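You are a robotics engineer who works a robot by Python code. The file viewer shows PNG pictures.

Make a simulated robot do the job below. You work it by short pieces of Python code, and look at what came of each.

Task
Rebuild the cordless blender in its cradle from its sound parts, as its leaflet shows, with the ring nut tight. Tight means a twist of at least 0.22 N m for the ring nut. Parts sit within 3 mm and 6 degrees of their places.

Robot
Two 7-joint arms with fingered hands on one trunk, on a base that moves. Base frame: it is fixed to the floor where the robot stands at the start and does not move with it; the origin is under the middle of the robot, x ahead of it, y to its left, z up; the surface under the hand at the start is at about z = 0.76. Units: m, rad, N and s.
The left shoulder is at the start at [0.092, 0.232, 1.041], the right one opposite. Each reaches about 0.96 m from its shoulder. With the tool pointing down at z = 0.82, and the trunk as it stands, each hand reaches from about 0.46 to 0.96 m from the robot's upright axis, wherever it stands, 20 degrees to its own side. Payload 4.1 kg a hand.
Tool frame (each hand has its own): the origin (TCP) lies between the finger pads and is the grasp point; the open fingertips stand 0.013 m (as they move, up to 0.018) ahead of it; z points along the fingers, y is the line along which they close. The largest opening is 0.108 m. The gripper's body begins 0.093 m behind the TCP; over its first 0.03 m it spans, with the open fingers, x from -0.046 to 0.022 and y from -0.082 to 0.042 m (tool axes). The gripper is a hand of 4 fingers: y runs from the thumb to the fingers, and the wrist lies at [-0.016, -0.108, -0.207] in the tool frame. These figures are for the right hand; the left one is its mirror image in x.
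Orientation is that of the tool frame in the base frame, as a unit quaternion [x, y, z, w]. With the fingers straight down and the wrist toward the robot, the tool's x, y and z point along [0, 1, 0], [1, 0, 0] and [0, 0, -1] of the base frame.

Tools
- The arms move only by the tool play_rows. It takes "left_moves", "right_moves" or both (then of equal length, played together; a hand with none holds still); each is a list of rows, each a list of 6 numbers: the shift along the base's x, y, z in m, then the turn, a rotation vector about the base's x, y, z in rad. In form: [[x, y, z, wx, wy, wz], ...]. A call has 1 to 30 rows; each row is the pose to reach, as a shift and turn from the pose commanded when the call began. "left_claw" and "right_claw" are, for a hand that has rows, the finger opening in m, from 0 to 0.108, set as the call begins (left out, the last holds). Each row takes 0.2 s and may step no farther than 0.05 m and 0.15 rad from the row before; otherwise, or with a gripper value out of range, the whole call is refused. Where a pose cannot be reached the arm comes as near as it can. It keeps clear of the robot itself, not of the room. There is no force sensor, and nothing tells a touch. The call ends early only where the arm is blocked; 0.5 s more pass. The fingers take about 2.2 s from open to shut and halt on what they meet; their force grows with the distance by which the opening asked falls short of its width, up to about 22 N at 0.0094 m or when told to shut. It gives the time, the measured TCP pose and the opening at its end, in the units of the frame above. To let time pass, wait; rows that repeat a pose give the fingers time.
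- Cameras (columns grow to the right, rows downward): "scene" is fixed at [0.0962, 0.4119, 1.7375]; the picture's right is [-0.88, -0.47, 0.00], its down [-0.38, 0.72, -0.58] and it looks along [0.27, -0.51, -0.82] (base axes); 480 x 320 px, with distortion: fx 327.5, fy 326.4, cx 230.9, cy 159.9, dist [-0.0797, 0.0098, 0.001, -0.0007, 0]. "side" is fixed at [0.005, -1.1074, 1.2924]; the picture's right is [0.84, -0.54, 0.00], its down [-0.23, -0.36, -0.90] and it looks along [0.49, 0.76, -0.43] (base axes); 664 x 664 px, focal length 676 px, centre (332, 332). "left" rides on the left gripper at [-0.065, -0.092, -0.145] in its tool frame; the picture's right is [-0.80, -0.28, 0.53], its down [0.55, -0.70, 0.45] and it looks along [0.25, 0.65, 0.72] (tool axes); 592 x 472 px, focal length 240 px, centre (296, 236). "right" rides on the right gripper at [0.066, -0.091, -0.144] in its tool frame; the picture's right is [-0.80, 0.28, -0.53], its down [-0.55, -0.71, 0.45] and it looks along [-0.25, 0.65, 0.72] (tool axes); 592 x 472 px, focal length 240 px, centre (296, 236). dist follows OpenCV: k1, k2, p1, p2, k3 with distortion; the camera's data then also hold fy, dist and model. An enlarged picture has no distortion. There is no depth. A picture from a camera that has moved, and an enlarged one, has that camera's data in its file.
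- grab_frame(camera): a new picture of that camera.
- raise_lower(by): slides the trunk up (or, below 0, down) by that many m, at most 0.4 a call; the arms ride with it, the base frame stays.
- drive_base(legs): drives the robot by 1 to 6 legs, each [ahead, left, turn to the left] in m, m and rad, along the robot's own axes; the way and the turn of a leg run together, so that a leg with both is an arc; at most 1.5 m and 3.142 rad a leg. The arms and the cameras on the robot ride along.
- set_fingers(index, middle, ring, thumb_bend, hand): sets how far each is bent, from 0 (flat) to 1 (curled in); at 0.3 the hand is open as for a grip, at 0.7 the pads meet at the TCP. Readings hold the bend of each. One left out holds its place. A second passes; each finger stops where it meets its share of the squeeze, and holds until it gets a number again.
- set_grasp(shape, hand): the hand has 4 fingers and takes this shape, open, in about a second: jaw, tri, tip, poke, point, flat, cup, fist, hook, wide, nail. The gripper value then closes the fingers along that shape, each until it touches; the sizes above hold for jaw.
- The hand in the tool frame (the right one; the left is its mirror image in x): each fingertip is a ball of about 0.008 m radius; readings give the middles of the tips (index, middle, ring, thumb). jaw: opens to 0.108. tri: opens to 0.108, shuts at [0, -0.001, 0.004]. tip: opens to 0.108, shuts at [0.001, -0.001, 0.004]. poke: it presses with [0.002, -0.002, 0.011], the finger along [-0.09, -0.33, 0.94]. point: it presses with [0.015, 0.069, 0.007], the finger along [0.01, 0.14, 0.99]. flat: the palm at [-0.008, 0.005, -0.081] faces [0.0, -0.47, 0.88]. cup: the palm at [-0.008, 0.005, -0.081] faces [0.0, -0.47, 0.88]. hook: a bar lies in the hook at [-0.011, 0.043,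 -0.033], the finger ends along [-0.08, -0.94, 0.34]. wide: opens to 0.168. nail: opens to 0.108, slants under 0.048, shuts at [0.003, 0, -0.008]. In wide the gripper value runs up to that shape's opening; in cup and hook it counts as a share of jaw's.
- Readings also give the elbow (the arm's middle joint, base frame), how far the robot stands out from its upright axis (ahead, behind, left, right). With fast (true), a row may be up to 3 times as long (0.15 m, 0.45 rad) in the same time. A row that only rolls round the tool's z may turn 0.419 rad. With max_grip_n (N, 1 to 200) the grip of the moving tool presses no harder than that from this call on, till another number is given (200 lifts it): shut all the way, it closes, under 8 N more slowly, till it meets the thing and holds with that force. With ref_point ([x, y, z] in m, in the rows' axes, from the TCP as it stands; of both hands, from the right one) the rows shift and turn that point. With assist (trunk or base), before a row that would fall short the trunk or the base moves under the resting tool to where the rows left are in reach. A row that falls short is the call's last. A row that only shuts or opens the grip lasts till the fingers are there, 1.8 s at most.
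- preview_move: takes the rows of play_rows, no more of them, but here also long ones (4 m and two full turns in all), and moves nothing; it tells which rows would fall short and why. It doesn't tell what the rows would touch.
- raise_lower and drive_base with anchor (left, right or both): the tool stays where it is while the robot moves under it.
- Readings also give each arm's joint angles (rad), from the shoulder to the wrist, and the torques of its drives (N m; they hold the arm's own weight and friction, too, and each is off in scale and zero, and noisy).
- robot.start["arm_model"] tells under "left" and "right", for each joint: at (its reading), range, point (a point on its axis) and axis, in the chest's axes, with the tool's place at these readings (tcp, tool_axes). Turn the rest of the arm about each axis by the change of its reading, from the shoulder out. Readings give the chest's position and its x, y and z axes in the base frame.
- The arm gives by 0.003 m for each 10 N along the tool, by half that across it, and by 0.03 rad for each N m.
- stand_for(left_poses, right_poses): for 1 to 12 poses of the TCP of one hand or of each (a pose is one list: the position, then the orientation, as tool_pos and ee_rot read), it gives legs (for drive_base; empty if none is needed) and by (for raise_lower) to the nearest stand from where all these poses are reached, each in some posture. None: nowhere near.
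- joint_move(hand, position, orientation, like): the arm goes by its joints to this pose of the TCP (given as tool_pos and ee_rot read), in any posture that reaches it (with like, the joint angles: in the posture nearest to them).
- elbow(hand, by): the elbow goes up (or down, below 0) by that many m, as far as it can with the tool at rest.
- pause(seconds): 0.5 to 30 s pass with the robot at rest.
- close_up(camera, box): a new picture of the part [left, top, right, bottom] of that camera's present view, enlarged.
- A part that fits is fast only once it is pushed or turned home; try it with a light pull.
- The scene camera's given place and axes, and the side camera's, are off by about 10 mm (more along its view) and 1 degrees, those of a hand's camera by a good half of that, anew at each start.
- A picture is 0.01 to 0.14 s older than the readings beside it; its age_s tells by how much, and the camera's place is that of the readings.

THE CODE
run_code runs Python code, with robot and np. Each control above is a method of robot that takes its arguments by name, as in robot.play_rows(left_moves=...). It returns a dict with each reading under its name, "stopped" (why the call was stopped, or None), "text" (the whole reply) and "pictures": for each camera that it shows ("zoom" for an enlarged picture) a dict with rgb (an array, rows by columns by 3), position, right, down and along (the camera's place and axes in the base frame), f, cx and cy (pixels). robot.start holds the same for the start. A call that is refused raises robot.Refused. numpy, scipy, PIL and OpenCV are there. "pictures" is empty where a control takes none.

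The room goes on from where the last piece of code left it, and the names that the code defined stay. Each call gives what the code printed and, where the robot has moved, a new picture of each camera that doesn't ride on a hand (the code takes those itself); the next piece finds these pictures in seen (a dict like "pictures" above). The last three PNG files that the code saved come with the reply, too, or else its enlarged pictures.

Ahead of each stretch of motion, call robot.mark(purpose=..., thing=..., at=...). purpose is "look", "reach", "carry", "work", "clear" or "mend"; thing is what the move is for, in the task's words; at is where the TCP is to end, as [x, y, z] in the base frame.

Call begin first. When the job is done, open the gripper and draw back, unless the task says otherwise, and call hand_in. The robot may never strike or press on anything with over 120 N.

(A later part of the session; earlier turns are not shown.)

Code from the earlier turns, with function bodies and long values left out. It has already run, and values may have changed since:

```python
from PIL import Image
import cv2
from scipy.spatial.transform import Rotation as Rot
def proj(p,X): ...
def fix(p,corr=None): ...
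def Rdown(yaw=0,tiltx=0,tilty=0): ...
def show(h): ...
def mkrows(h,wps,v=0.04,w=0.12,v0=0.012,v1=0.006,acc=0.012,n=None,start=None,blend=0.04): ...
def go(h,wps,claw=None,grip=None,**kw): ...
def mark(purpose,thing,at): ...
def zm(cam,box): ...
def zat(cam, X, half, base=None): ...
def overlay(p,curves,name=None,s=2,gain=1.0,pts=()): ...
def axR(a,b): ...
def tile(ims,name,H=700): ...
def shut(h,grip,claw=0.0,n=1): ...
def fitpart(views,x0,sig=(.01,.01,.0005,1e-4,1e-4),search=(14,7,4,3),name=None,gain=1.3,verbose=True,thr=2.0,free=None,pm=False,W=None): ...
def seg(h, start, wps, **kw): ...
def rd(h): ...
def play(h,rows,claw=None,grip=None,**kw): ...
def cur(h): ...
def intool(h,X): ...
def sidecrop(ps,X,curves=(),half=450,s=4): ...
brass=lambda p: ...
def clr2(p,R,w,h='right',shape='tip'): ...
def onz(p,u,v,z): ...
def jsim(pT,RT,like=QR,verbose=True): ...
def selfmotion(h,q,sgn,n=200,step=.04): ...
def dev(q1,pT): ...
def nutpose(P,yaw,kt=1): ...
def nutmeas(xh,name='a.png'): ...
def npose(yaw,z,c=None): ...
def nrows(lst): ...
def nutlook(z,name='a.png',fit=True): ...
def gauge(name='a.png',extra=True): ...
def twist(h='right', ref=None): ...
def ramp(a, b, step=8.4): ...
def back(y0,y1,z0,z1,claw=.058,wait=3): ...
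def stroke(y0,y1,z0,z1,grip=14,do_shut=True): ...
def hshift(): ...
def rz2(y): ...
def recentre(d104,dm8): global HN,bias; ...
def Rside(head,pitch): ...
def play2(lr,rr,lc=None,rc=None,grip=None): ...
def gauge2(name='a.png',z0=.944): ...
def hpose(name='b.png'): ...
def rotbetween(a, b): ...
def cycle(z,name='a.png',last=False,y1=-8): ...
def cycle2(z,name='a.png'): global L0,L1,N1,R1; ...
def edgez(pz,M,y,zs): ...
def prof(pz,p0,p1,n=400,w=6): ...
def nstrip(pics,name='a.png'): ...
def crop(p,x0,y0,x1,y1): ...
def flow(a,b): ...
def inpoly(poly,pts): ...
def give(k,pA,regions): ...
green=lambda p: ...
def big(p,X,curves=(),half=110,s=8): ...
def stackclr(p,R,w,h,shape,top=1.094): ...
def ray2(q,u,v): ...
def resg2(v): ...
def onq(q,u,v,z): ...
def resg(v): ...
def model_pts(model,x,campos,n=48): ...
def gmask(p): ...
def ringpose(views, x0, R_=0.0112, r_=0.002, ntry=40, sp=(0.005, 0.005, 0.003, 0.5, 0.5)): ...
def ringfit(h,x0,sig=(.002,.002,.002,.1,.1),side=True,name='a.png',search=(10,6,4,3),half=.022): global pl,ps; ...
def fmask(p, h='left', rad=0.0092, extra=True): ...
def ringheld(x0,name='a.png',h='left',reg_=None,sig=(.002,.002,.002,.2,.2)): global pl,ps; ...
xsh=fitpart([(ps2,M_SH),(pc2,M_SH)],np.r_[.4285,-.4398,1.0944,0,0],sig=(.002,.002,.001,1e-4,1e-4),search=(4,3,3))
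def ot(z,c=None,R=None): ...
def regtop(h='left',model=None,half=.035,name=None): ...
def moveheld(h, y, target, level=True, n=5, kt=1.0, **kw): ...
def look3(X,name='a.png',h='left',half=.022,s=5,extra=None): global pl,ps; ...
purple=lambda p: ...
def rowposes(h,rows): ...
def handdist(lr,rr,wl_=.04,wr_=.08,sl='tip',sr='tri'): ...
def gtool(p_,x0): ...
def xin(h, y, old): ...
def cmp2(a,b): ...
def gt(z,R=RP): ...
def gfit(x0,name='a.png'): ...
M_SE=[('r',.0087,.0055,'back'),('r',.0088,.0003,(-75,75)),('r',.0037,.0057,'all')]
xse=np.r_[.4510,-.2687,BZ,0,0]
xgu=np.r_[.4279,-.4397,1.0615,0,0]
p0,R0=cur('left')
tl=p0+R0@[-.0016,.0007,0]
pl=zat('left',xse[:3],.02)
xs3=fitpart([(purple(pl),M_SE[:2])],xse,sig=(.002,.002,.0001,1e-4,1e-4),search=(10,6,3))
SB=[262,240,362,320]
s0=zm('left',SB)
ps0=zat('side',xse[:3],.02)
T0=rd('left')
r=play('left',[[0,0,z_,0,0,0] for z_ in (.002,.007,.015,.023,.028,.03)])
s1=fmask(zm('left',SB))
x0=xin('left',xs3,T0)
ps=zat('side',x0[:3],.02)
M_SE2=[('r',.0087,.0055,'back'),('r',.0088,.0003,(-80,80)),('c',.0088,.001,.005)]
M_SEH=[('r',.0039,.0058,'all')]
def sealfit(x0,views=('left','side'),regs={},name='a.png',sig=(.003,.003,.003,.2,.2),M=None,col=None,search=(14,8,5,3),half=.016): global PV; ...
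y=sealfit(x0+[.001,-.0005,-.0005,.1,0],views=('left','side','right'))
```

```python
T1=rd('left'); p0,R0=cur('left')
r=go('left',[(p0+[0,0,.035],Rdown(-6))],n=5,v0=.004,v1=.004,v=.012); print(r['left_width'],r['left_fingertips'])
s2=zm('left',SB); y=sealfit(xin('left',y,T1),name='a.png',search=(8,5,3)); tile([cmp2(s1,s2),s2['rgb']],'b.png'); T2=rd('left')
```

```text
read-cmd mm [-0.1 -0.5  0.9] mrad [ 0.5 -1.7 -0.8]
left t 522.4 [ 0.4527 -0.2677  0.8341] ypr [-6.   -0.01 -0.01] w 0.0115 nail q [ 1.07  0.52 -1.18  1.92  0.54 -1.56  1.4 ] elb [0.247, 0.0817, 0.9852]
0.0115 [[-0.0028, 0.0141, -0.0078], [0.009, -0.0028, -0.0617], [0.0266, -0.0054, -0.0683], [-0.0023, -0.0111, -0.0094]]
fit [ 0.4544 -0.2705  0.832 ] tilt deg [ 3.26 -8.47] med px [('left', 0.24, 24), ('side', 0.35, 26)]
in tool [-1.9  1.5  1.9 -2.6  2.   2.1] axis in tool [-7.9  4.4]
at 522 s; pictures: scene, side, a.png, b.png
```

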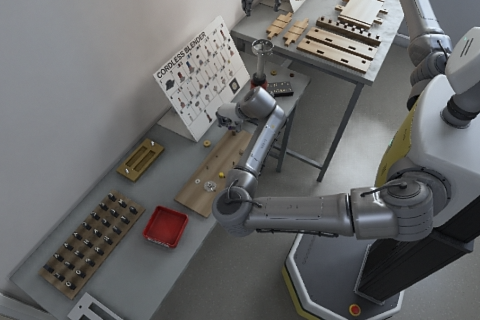

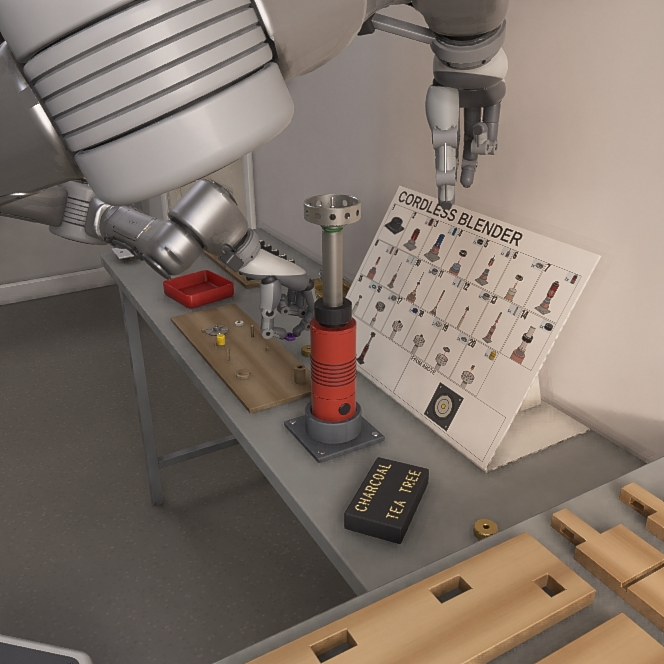

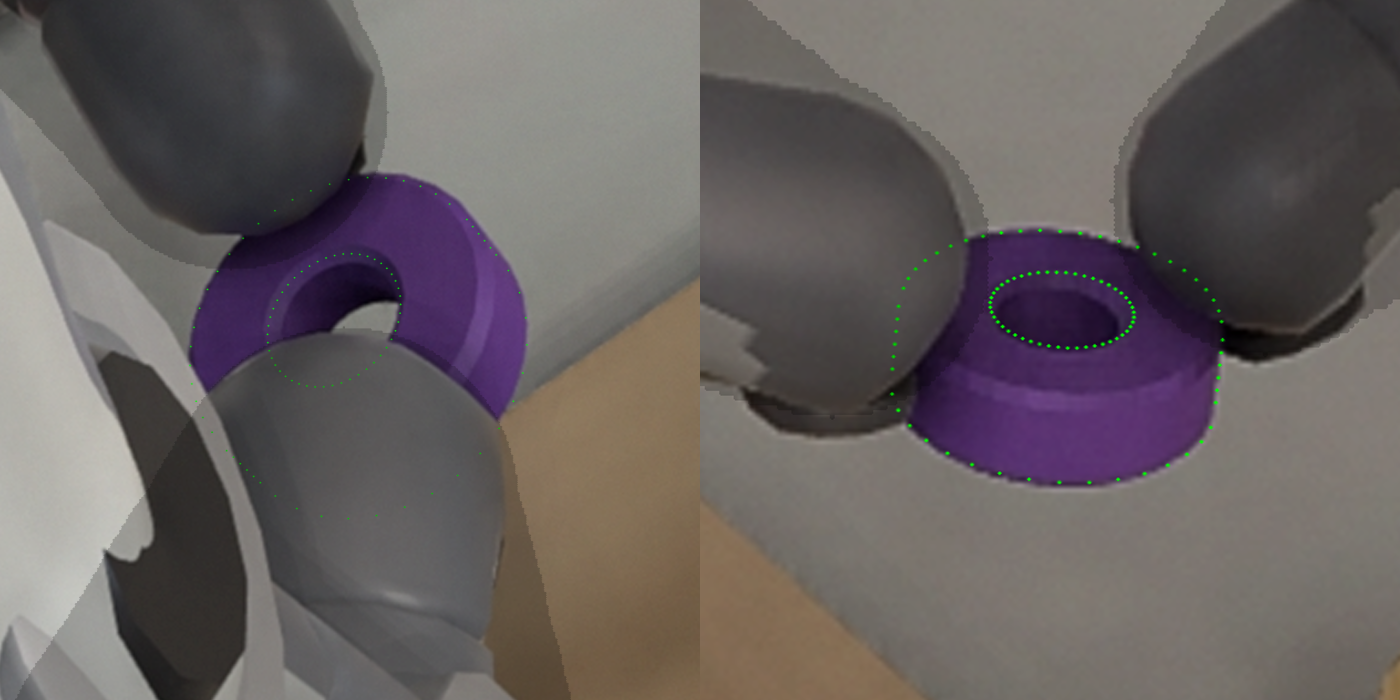

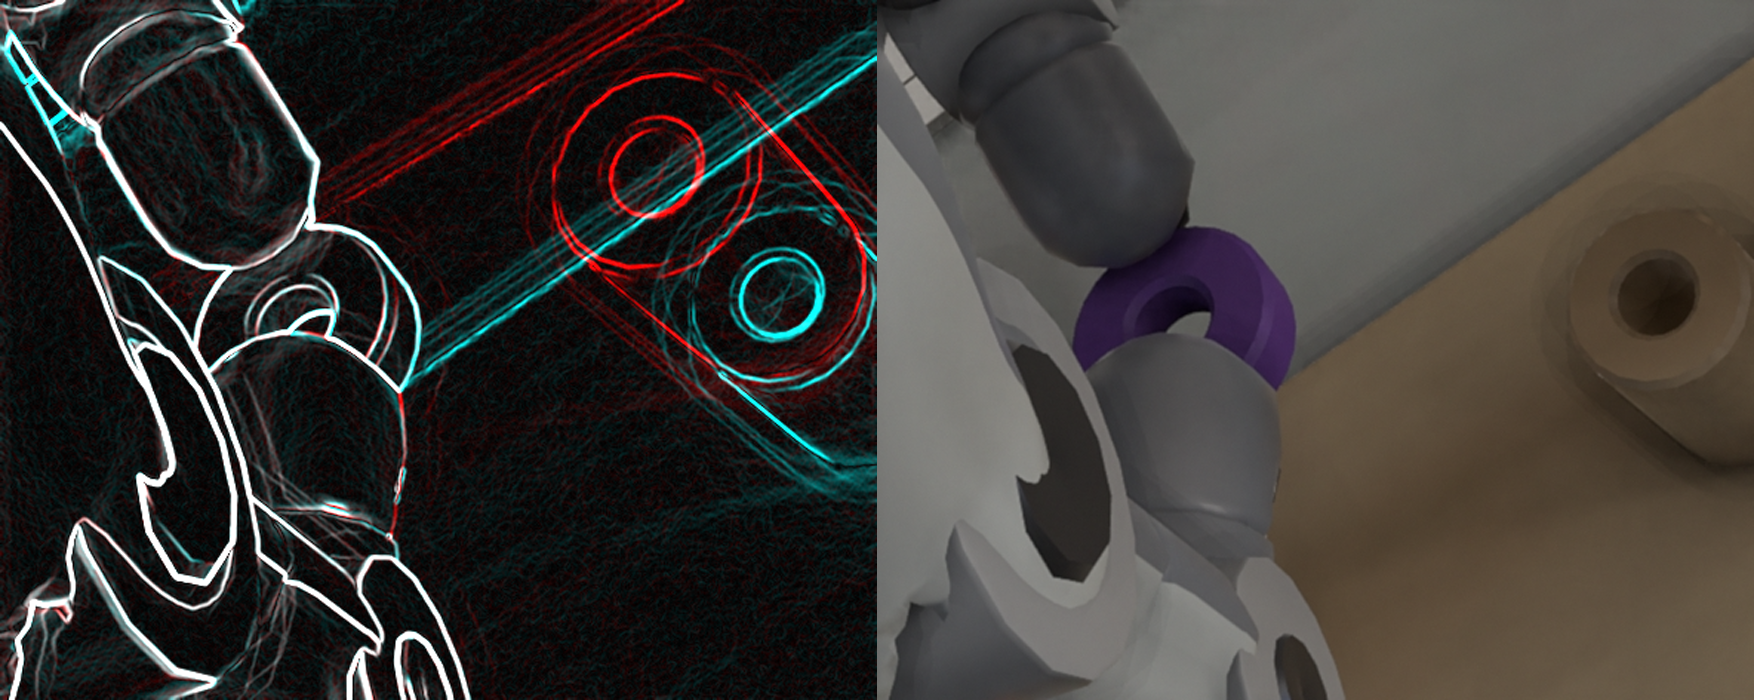

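```python
HS=np.array([-.0012,.0013,.0024]); aS=np.radians([-8.2,5.0])
def Rlevel(yaw,a,kx=1,ky=0):
    at=np.array([a[0]*kx,a[1]*ky,-1.]); at/=np.linalg.norm(at); R=Rdown(yaw); v=R@at
    return Rot.from_rotvec(np.cross(v,[0,0,1.])).as_matrix()@R
RL2=Rlevel(-38,aS,1,.3); print(np.round(RL2,3))
def st_(z,R,H): return np.r_[xsh[:2],z]-R@H,R
p0,R0=cur('left')
wl=[(np.array([.445,-.31,1.06]),Rlevel(-30,aS,.7,0)),(st_(1.125,RL2,HS)[0]+[.002,.025,0],RL2),st_(1.113,RL2,HS),st_(1.1005,RL2,HS)]
rows=mkrows('left',wl[:-1],v=.034,v0=.006,v1=.005,acc=.01,blend=.025)+seg('left',wl[-2],[wl[-1]],v=.004,v0=.004,v1=.002,acc=.002); print(len(rows))
print([stackclr(p,R,.012,'left','tip') for p,R in rowposes('left',rows)]); print(handdist(rows,[[0]*6]*len(rows),.02,.085)); print(robot.preview_move(left_moves=rows)['text'][:60])
ps=zat('side',xsh[:3],.02); pc=zat('scene',xsh[:3],.02)
M_SH=[('c',.00215,-.009,-.0015),('c',.0029,-.0125,-.0115),('r',.0015,0,'back')]
x_=fitpart([(ps,M_SH[:1]),(pc,[M_SH[0],('c',.0029,-.02,-.012)])],xsh,sig=(.001,.001,1e-5,1e-5,1e-5),search=(4,3,3))
pr=zat('right',xsh[:3]-[0,0,.008],.025)
tile([sidecrop(ps,xsh[:3],[model_pts(M_SH,x_,fix(ps)['position'])[0]],half=400,s=6),sidecrop(pc,xsh[:3],[model_pts(M_SH,x_,fix(pc)['position'])[0]],half=400,s=8),overlay(pr,[model_pts(M_SH,x_,fix(pr)['position'])[0]],s=1.5)],'a.png')
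```

```text
[[ 0.611  0.789 -0.067]
 [ 0.779 -0.614 -0.127]
 [-0.141  0.026 -0.99 ]]
19
[84, 86, 89, 92, 94, 87, 80, 71, 50, 25, 10, 19, 18, 14, 12, 9, 6, 2, 0]
[273 267 258 240 223 210 199 189 168 143 122 107  94  87  83  84  84  85  85]
every row is in reach
left fingertips at the last pose, as n
fit [ 0.4283 -0.4395  1.0944] tilt deg [-0.  0.] med px [('side', 0.48, 12), ('scene', 0.18, 24)]
at 522 s; pictures: scene, side, a.png
```

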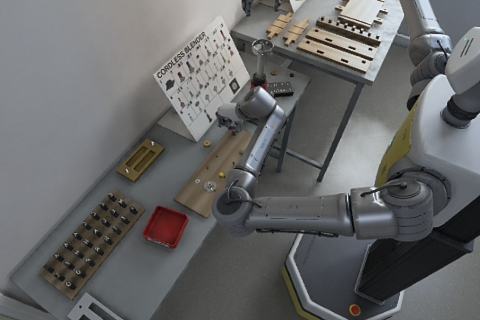

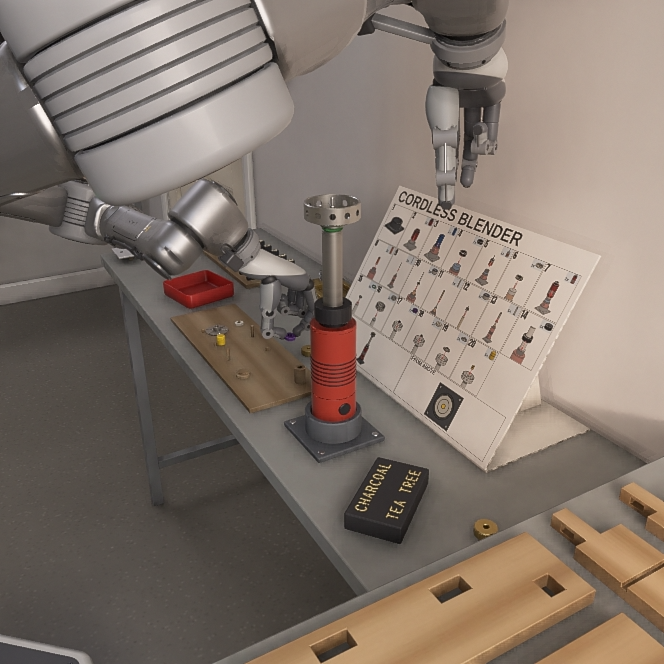

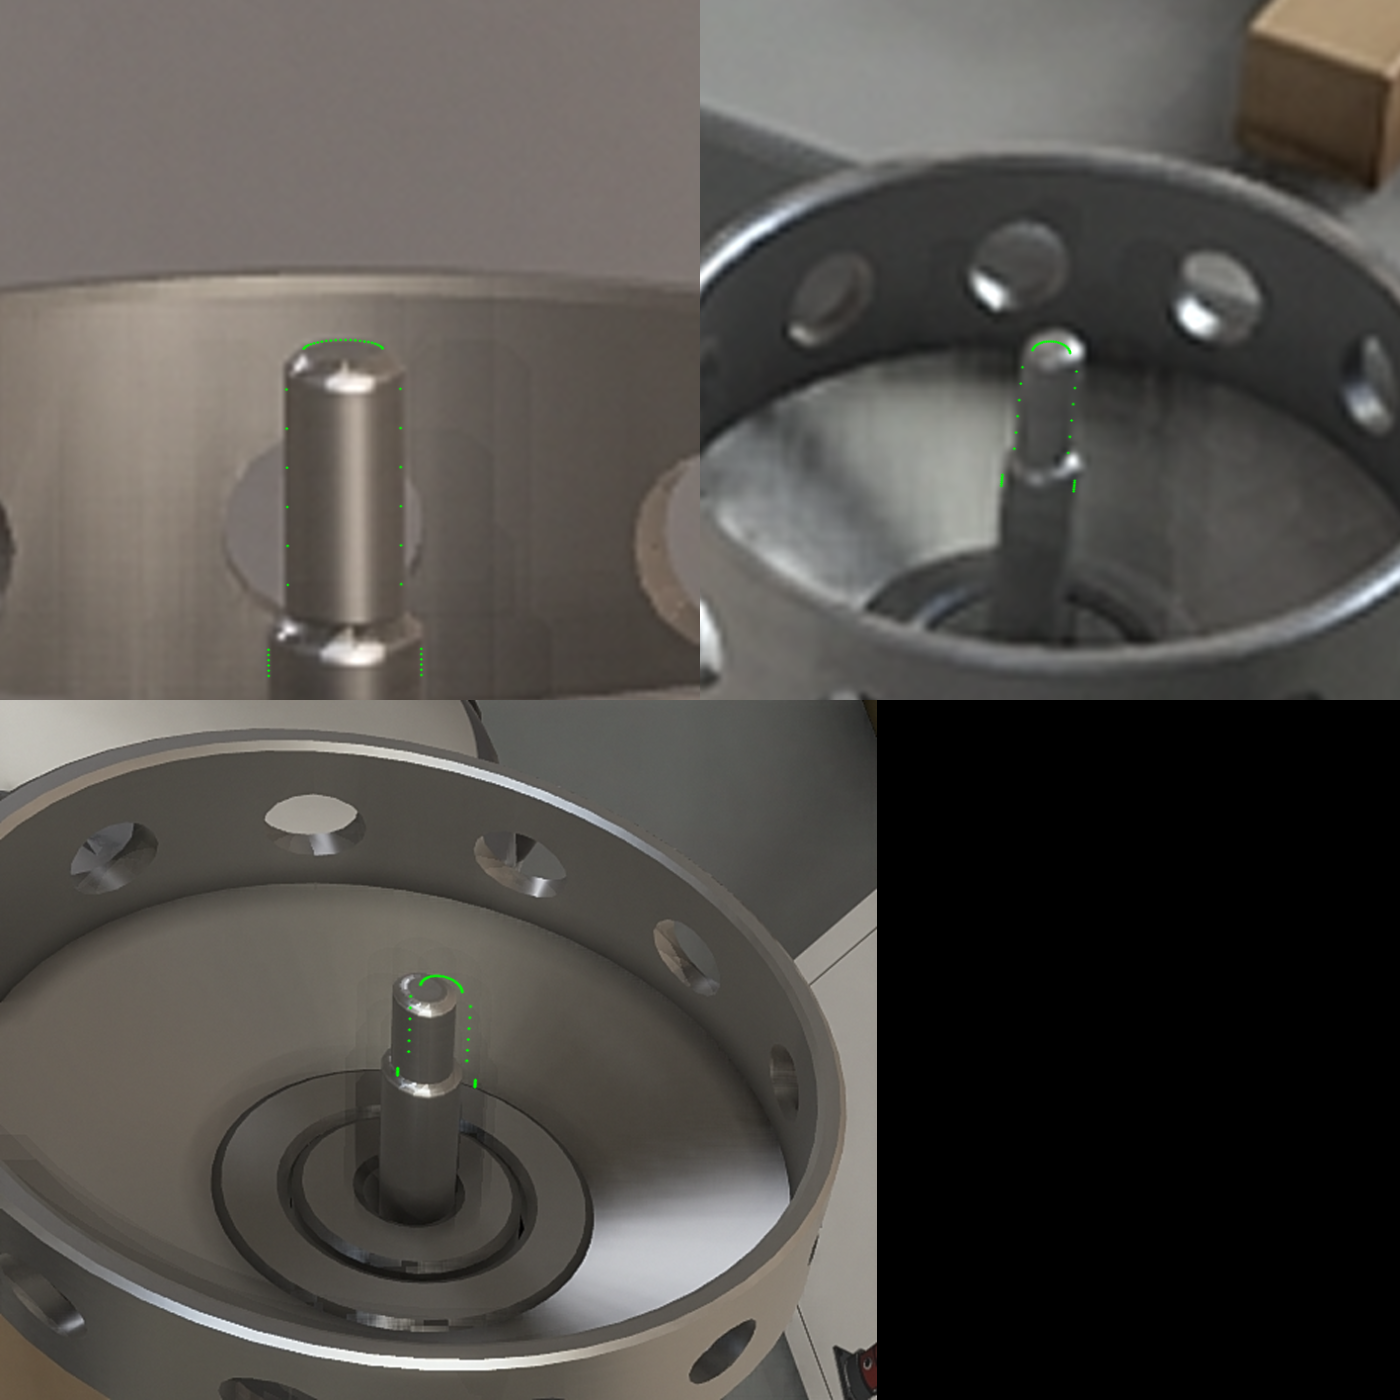

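```python
xsh=np.r_[.4284,-.4396,1.0944,0,0]
X=np.r_[xsh[:2],1.075]; psA=zat('side',X,.04); pcA=zat('scene',X,.04); prA=zat('right',X+[0,0,.003],.047)
MGa=[('c',.0339,.011,.025),('r',.0337,.0276,'back'),('r',.0337,.0083,(-80,80))]
xgu=fitpart([(psA,MGa),(pcA,MGa)],xgu,sig=(.002,.002,.001,.02,.02),search=(4,3,3),free=(.0001,.0002),pm=True)
M_RIM=[('r',.0338,.0274,'back'),('r',.0337,.0083,(-80,80)),('r',.0142,.0047,(-60,60)),('r',.0142,.0047,(100,165)),('r',.0142,.0047,(195,260))]
M_SHF=[('c',.00215,-.008,-.002),('c',.0029,-.022,-.013),('r',.0015,0,'all')]
def regtop2(h,name=None,model=None,mask=True):
    p_=zat(h,np.r_[xsh[:2],1.078],.047); old=np.array(p_['position'])
    if mask: fmask(p_,rad=.0095)
    m=model or M_RIM; ya=fitpart([(p_,m)],xgu,sig=(.0015,.0015,.0015,1e-5,1e-5),search=(12,8,5,3),verbose=False); d=ya[:3]-xgu[:3]; p_['position']=old-d; print('  ',h,'cam shift',np.round(-d*1e3,2))
    if name is not None: name.append(overlay(p_,[model_pts(m,xgu,fix(p_)['position'])[0],model_pts(M_SHF,xsh,fix(p_)['position'])[0]],s=2.5))
    return -d
ims=[]; dr=regtop2('right',ims,mask=False); Image.fromarray(ims[0]).save('b.png')
wl=[(np.array([.445,-.31,1.06]),Rlevel(-30,aS,.7,0)),(st_(1.125,RL2,HS)[0]+[.002,.025,0],RL2),st_(1.113,RL2,HS),st_(1.1005,RL2,HS)]
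rows=mkrows('left',wl[:-1],v=.034,v0=.006,v1=.005,acc=.01,blend=.025)+seg('left',wl[-2],[wl[-1]],v=.004,v0=.004,v1=.002,acc=.002)
r=play('left',rows); show('left'); print(r['left_width'],r['left_fingertips'])
s3=zm('left',SB); y=xin('left',y,T2); tile([cmp2(s2,s3),zat('right',y[:3],.045)['rgb'],zat('side',y[:3],.04)['rgb'],zat('left',y[:3]-[0,0,.015],.047)['rgb']],'a.png')
```

```text
fit [ 0.4277 -0.4398  1.0615] tilt deg [ 0.24 -0.22] med px [('side', 0.54, 62), ('scene', 0.58, 62)]
[('c', 0.0339, 0.011, 0.025), ('r', 0.0337, 0.0276, 'back'), ('r', 0.0337, 0.0083, (-80, 80))]
   right cam shift [ 1.38  0.76 -0.39]
  read-cmd mm [-1.  -2.4  2.8] mrad [ 0.7  0.7 -0.6]
left t 526.4 [ 0.4283 -0.4376  1.1027] ypr [-37.87  -1.54  -8.18] w 0.0101 nail q [ 1.54  0.35 -0.87  1.7   1.13 -1.46  0.96] elb [0.2939, -0.032, 1.1487]
0.0101 [[-0.003, 0.0132, -0.008], [0.009, -0.0028, -0.0617], [0.0266, -0.0054, -0.0683], [-0.0011, -0.0132, -0.0092]]
at 526 s; pictures: scene, side, b.png, a.png
```

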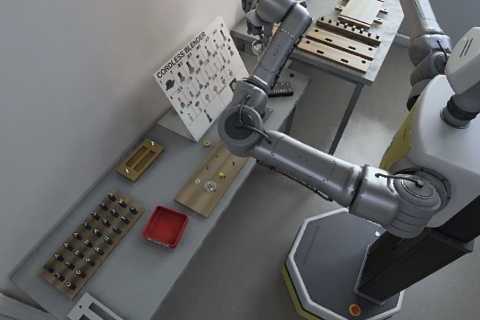

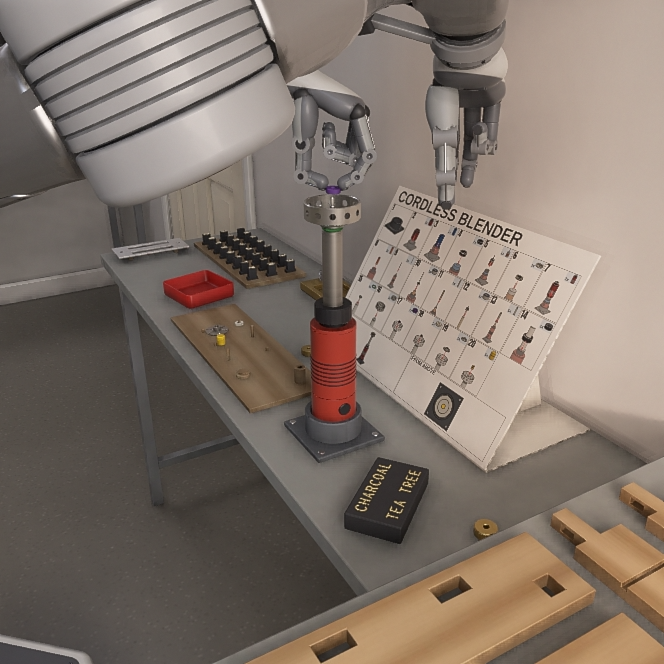

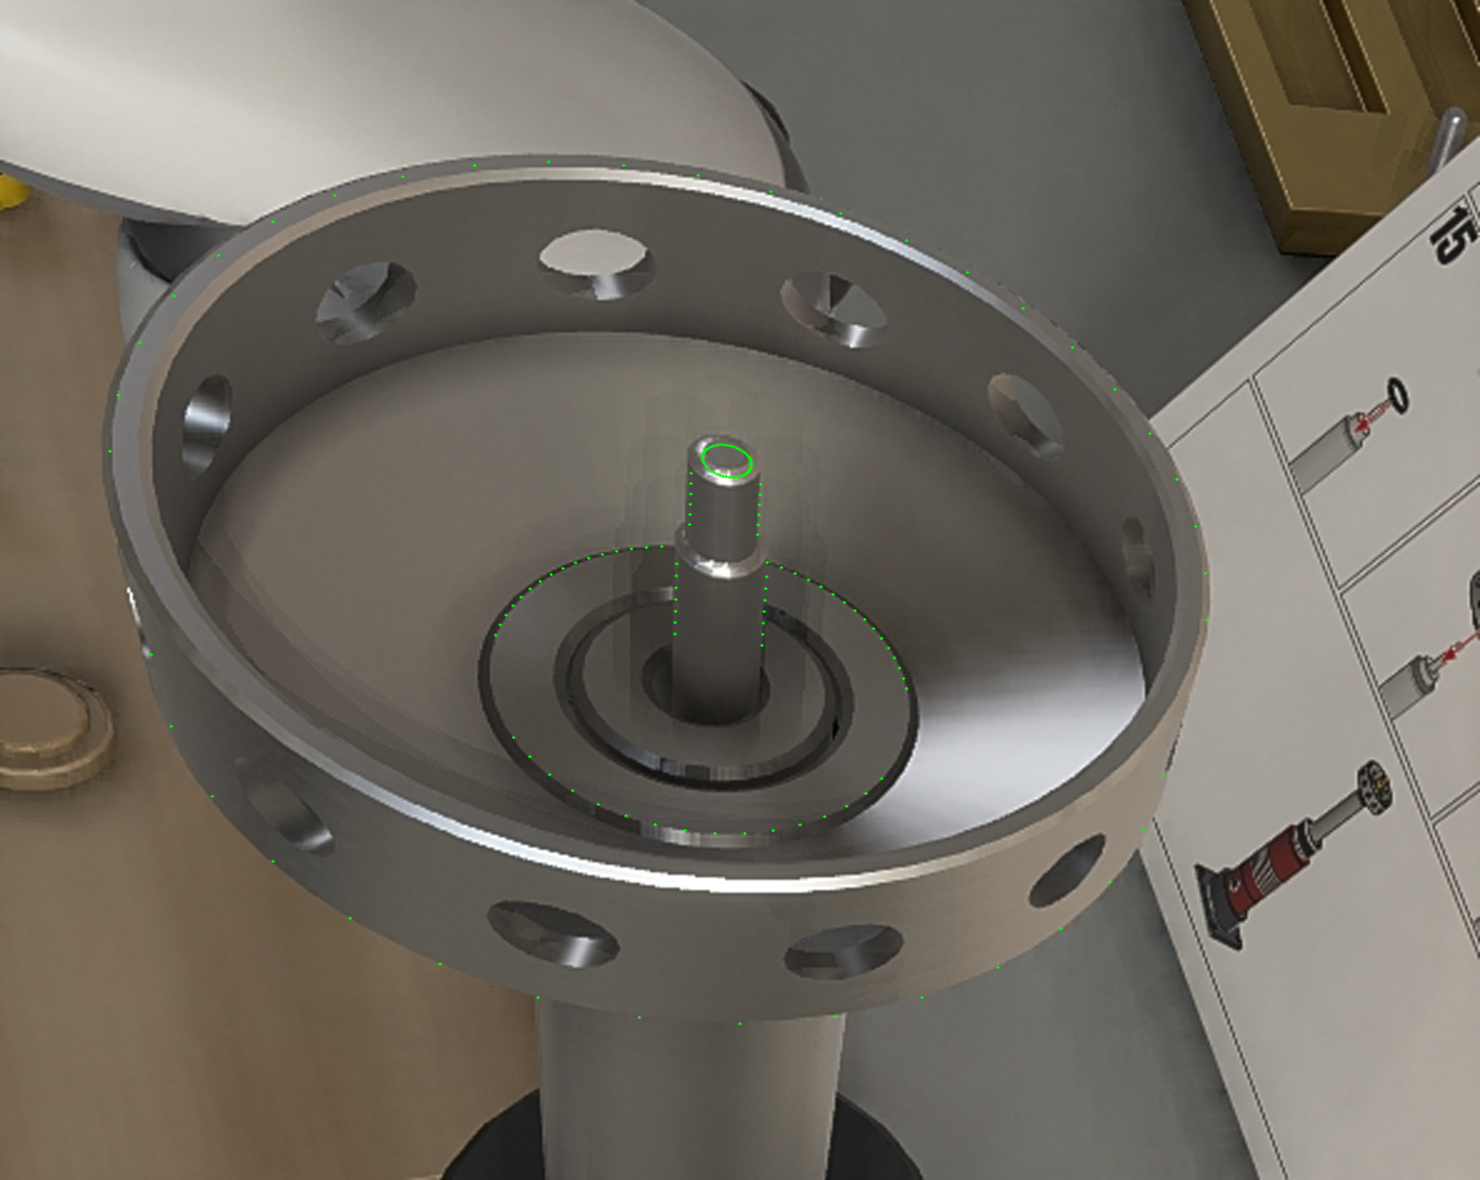

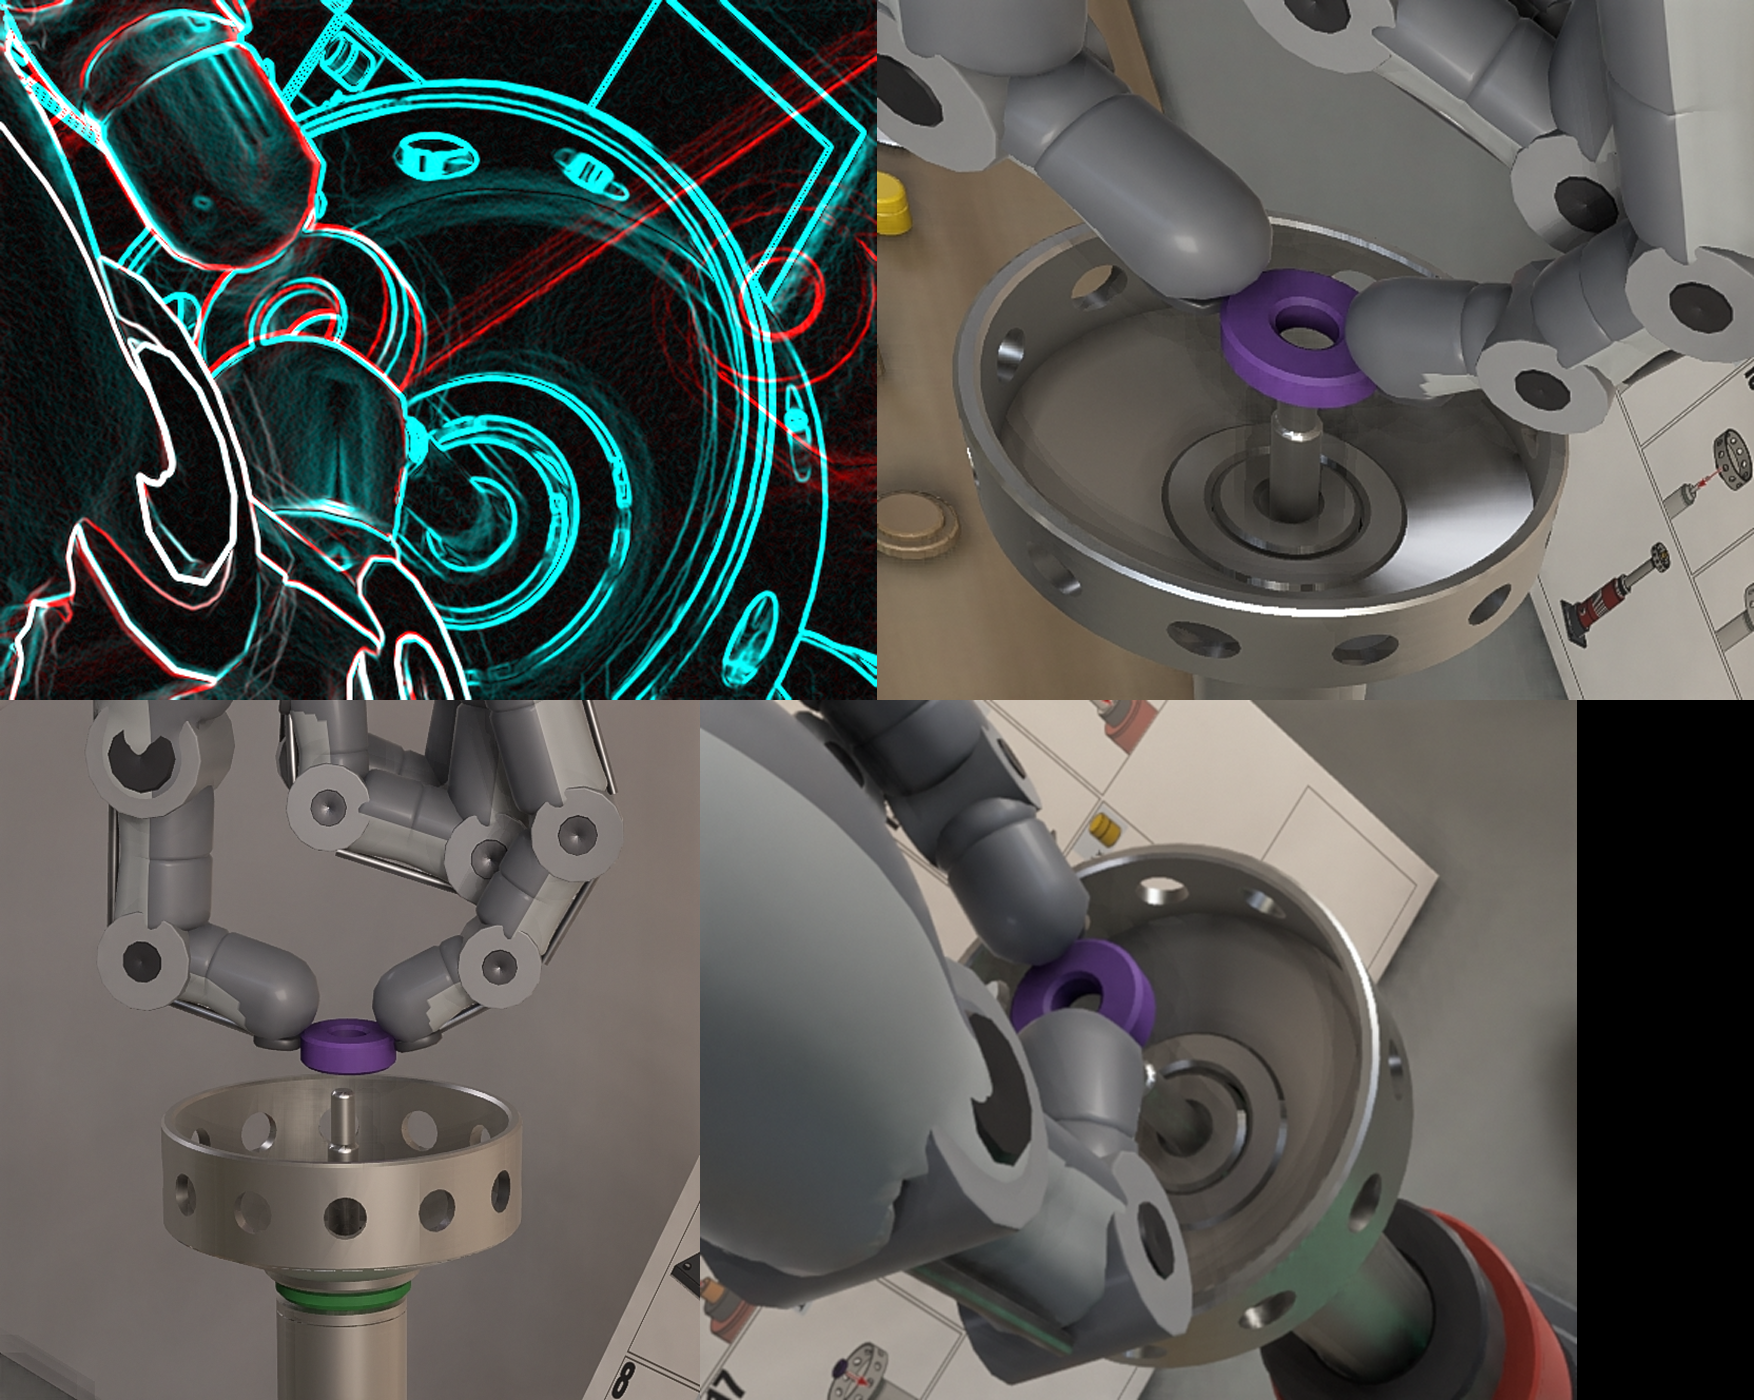

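```python
M_RIML=[('r',.0338,.0274,(60,200)),('r',.0337,.0083,(-30,80)),('r',.0142,.0047,(0,130)),('r',.0318,.0277,(0,70))]
def both(name='b.png'):
    ims=[]; dl=regtop2('left',ims,M_RIML); dr=regtop2('right',ims); tile(ims,name); return dict(left=dl,right=dr)
RG_=both()
y=sealfit(np.r_[xsh[:2]+[.001,0],1.1005,0,0],views=('left','side','right'),regs=RG_); print('seal - shaft',np.round((y[:3]-xsh[:3])*1e3,2))
```

```text
left cam shift [ 0.35 -0.02 -0.4 ]
   right cam shift [ 1.26  0.64 -0.09]
fit [ 0.4287 -0.441   1.1001] tilt deg [-1.63 -2.94] med px [('left', 0.49, 28), ('side', 0.34, 43), ('right', 3.06, 36)]
in tool [ 0.5  1.1  4.3 -2.1  2.4  2.9] axis in tool [-11.3   2.1]
seal - shaft [ 0.28 -1.44  5.73]
at 526 s; pictures: b.png, a.png
```

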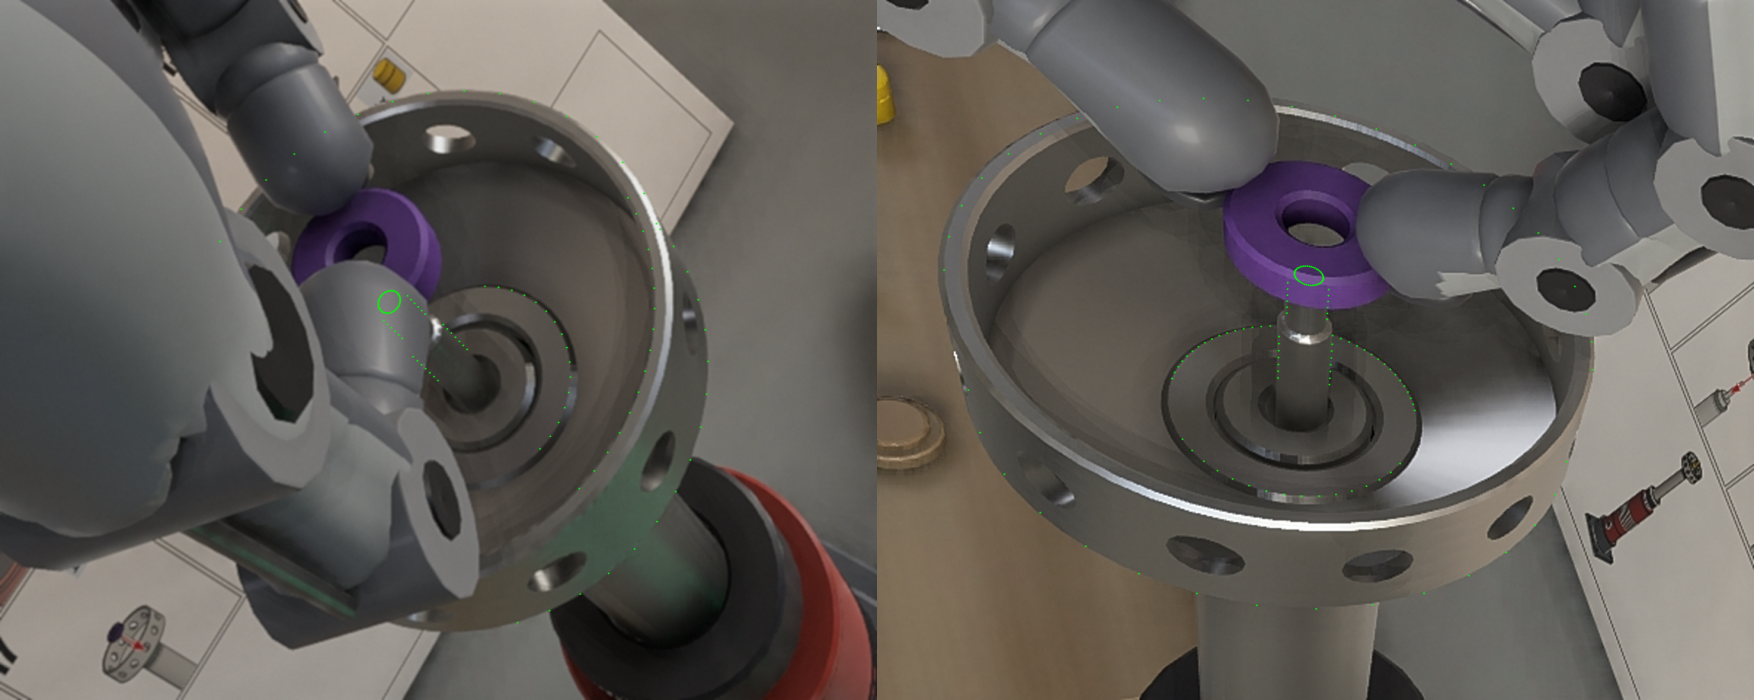

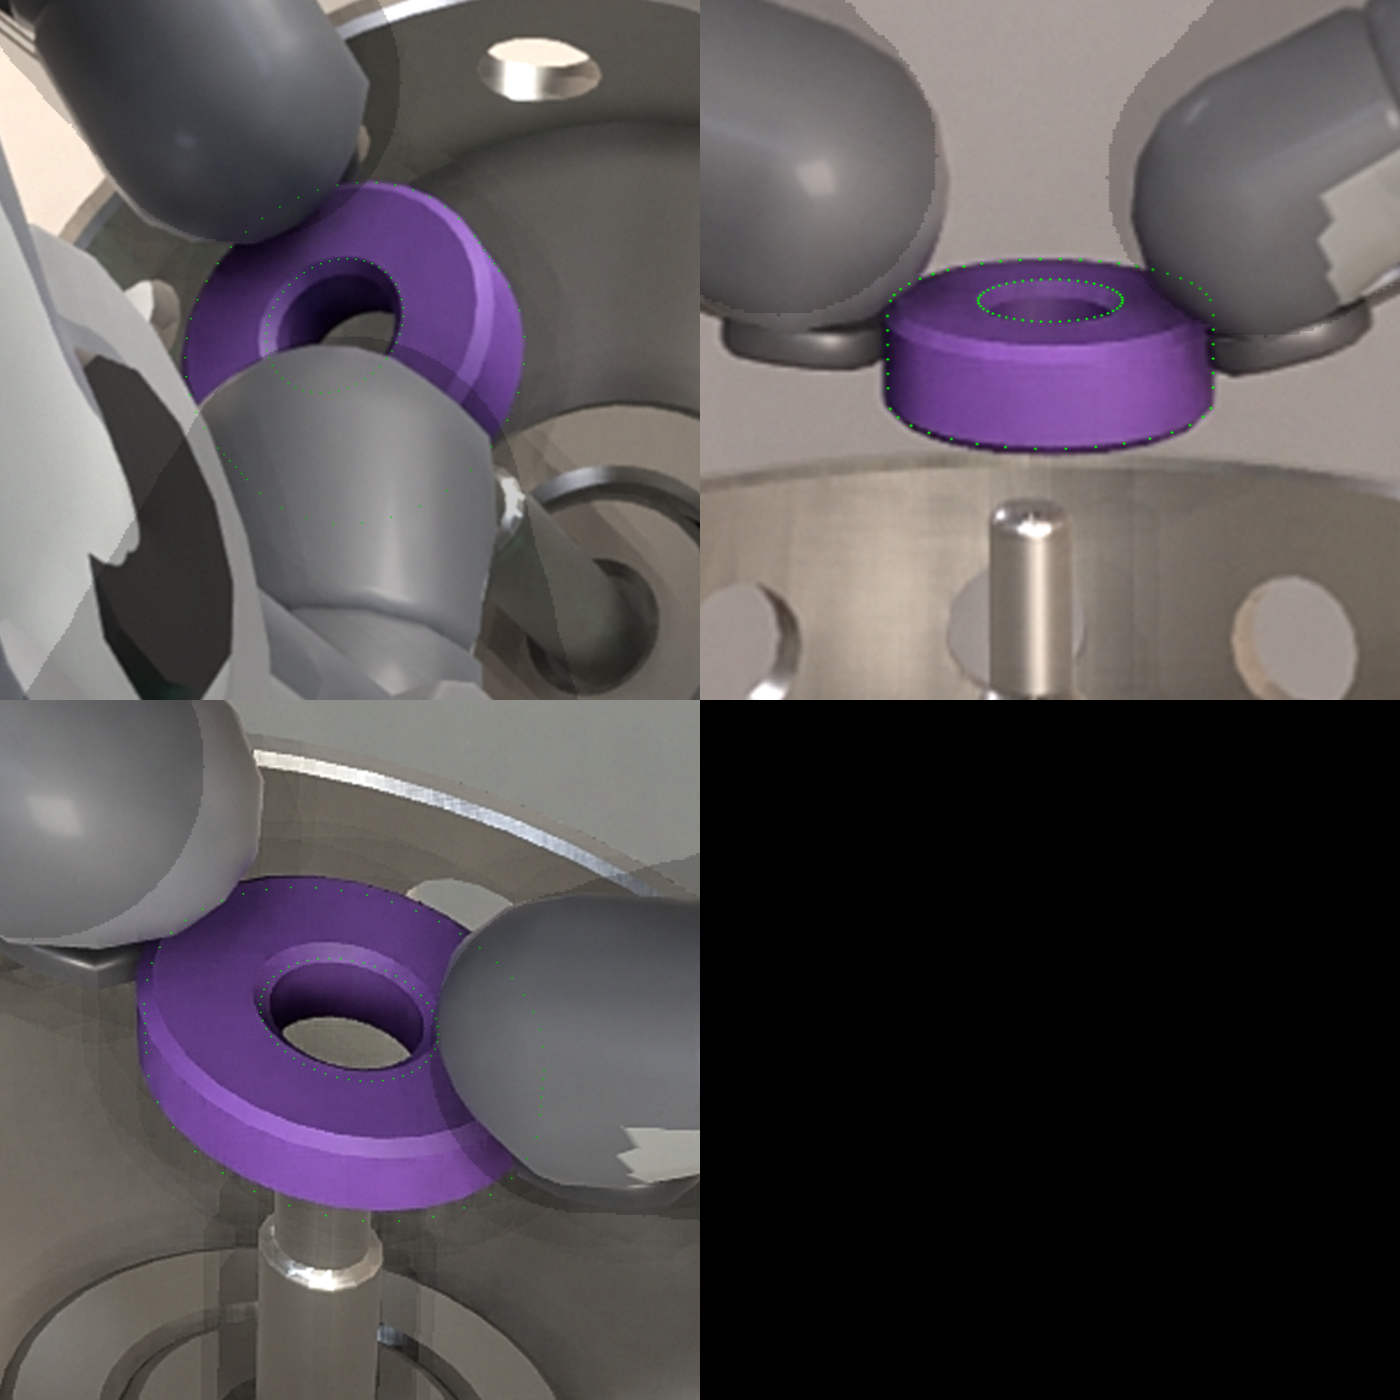

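```python
import inspect
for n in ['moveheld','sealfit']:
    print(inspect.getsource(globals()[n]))
print(M_SEH)
print(cur('left'),rd('left'))
RG_=both(); y=sealfit(y,views=('left','side','right'),regs=RG_); print((y[:3]-xsh[:3])*1e3)
```

```text
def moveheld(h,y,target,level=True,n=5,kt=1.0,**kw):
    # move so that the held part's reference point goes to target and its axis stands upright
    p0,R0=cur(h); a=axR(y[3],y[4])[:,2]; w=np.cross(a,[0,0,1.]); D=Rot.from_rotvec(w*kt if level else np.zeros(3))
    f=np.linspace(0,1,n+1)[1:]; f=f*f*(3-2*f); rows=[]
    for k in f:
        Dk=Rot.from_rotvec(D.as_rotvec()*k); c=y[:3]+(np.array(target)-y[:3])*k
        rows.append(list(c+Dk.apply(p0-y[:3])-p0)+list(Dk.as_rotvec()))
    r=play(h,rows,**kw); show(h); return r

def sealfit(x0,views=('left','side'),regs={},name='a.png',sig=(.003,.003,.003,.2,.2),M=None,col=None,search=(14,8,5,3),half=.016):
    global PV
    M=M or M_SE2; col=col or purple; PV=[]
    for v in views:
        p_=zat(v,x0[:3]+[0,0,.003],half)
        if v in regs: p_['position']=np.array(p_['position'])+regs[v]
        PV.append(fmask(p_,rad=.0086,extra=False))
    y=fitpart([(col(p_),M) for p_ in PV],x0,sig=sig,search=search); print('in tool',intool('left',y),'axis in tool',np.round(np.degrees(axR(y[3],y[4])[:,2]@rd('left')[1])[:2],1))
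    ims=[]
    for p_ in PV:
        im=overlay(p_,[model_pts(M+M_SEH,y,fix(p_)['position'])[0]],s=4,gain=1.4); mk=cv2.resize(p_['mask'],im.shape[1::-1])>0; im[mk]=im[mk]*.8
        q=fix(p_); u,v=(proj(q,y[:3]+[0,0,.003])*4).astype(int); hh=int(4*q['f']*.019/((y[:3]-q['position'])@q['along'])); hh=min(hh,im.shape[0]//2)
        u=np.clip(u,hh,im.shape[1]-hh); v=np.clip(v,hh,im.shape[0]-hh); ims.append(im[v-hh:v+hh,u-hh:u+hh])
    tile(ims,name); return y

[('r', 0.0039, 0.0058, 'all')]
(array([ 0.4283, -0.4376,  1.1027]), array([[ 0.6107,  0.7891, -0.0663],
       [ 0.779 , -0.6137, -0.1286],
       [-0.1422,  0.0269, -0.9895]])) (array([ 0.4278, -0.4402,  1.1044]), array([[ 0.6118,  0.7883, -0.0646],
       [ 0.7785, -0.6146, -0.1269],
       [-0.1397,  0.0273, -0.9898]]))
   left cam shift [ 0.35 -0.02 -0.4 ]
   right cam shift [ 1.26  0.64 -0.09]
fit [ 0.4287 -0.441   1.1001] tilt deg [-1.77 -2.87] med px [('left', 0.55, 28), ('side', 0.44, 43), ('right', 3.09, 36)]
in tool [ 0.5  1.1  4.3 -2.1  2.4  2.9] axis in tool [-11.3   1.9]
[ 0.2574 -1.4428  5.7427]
at 526 s; pictures: b.png, a.png
```

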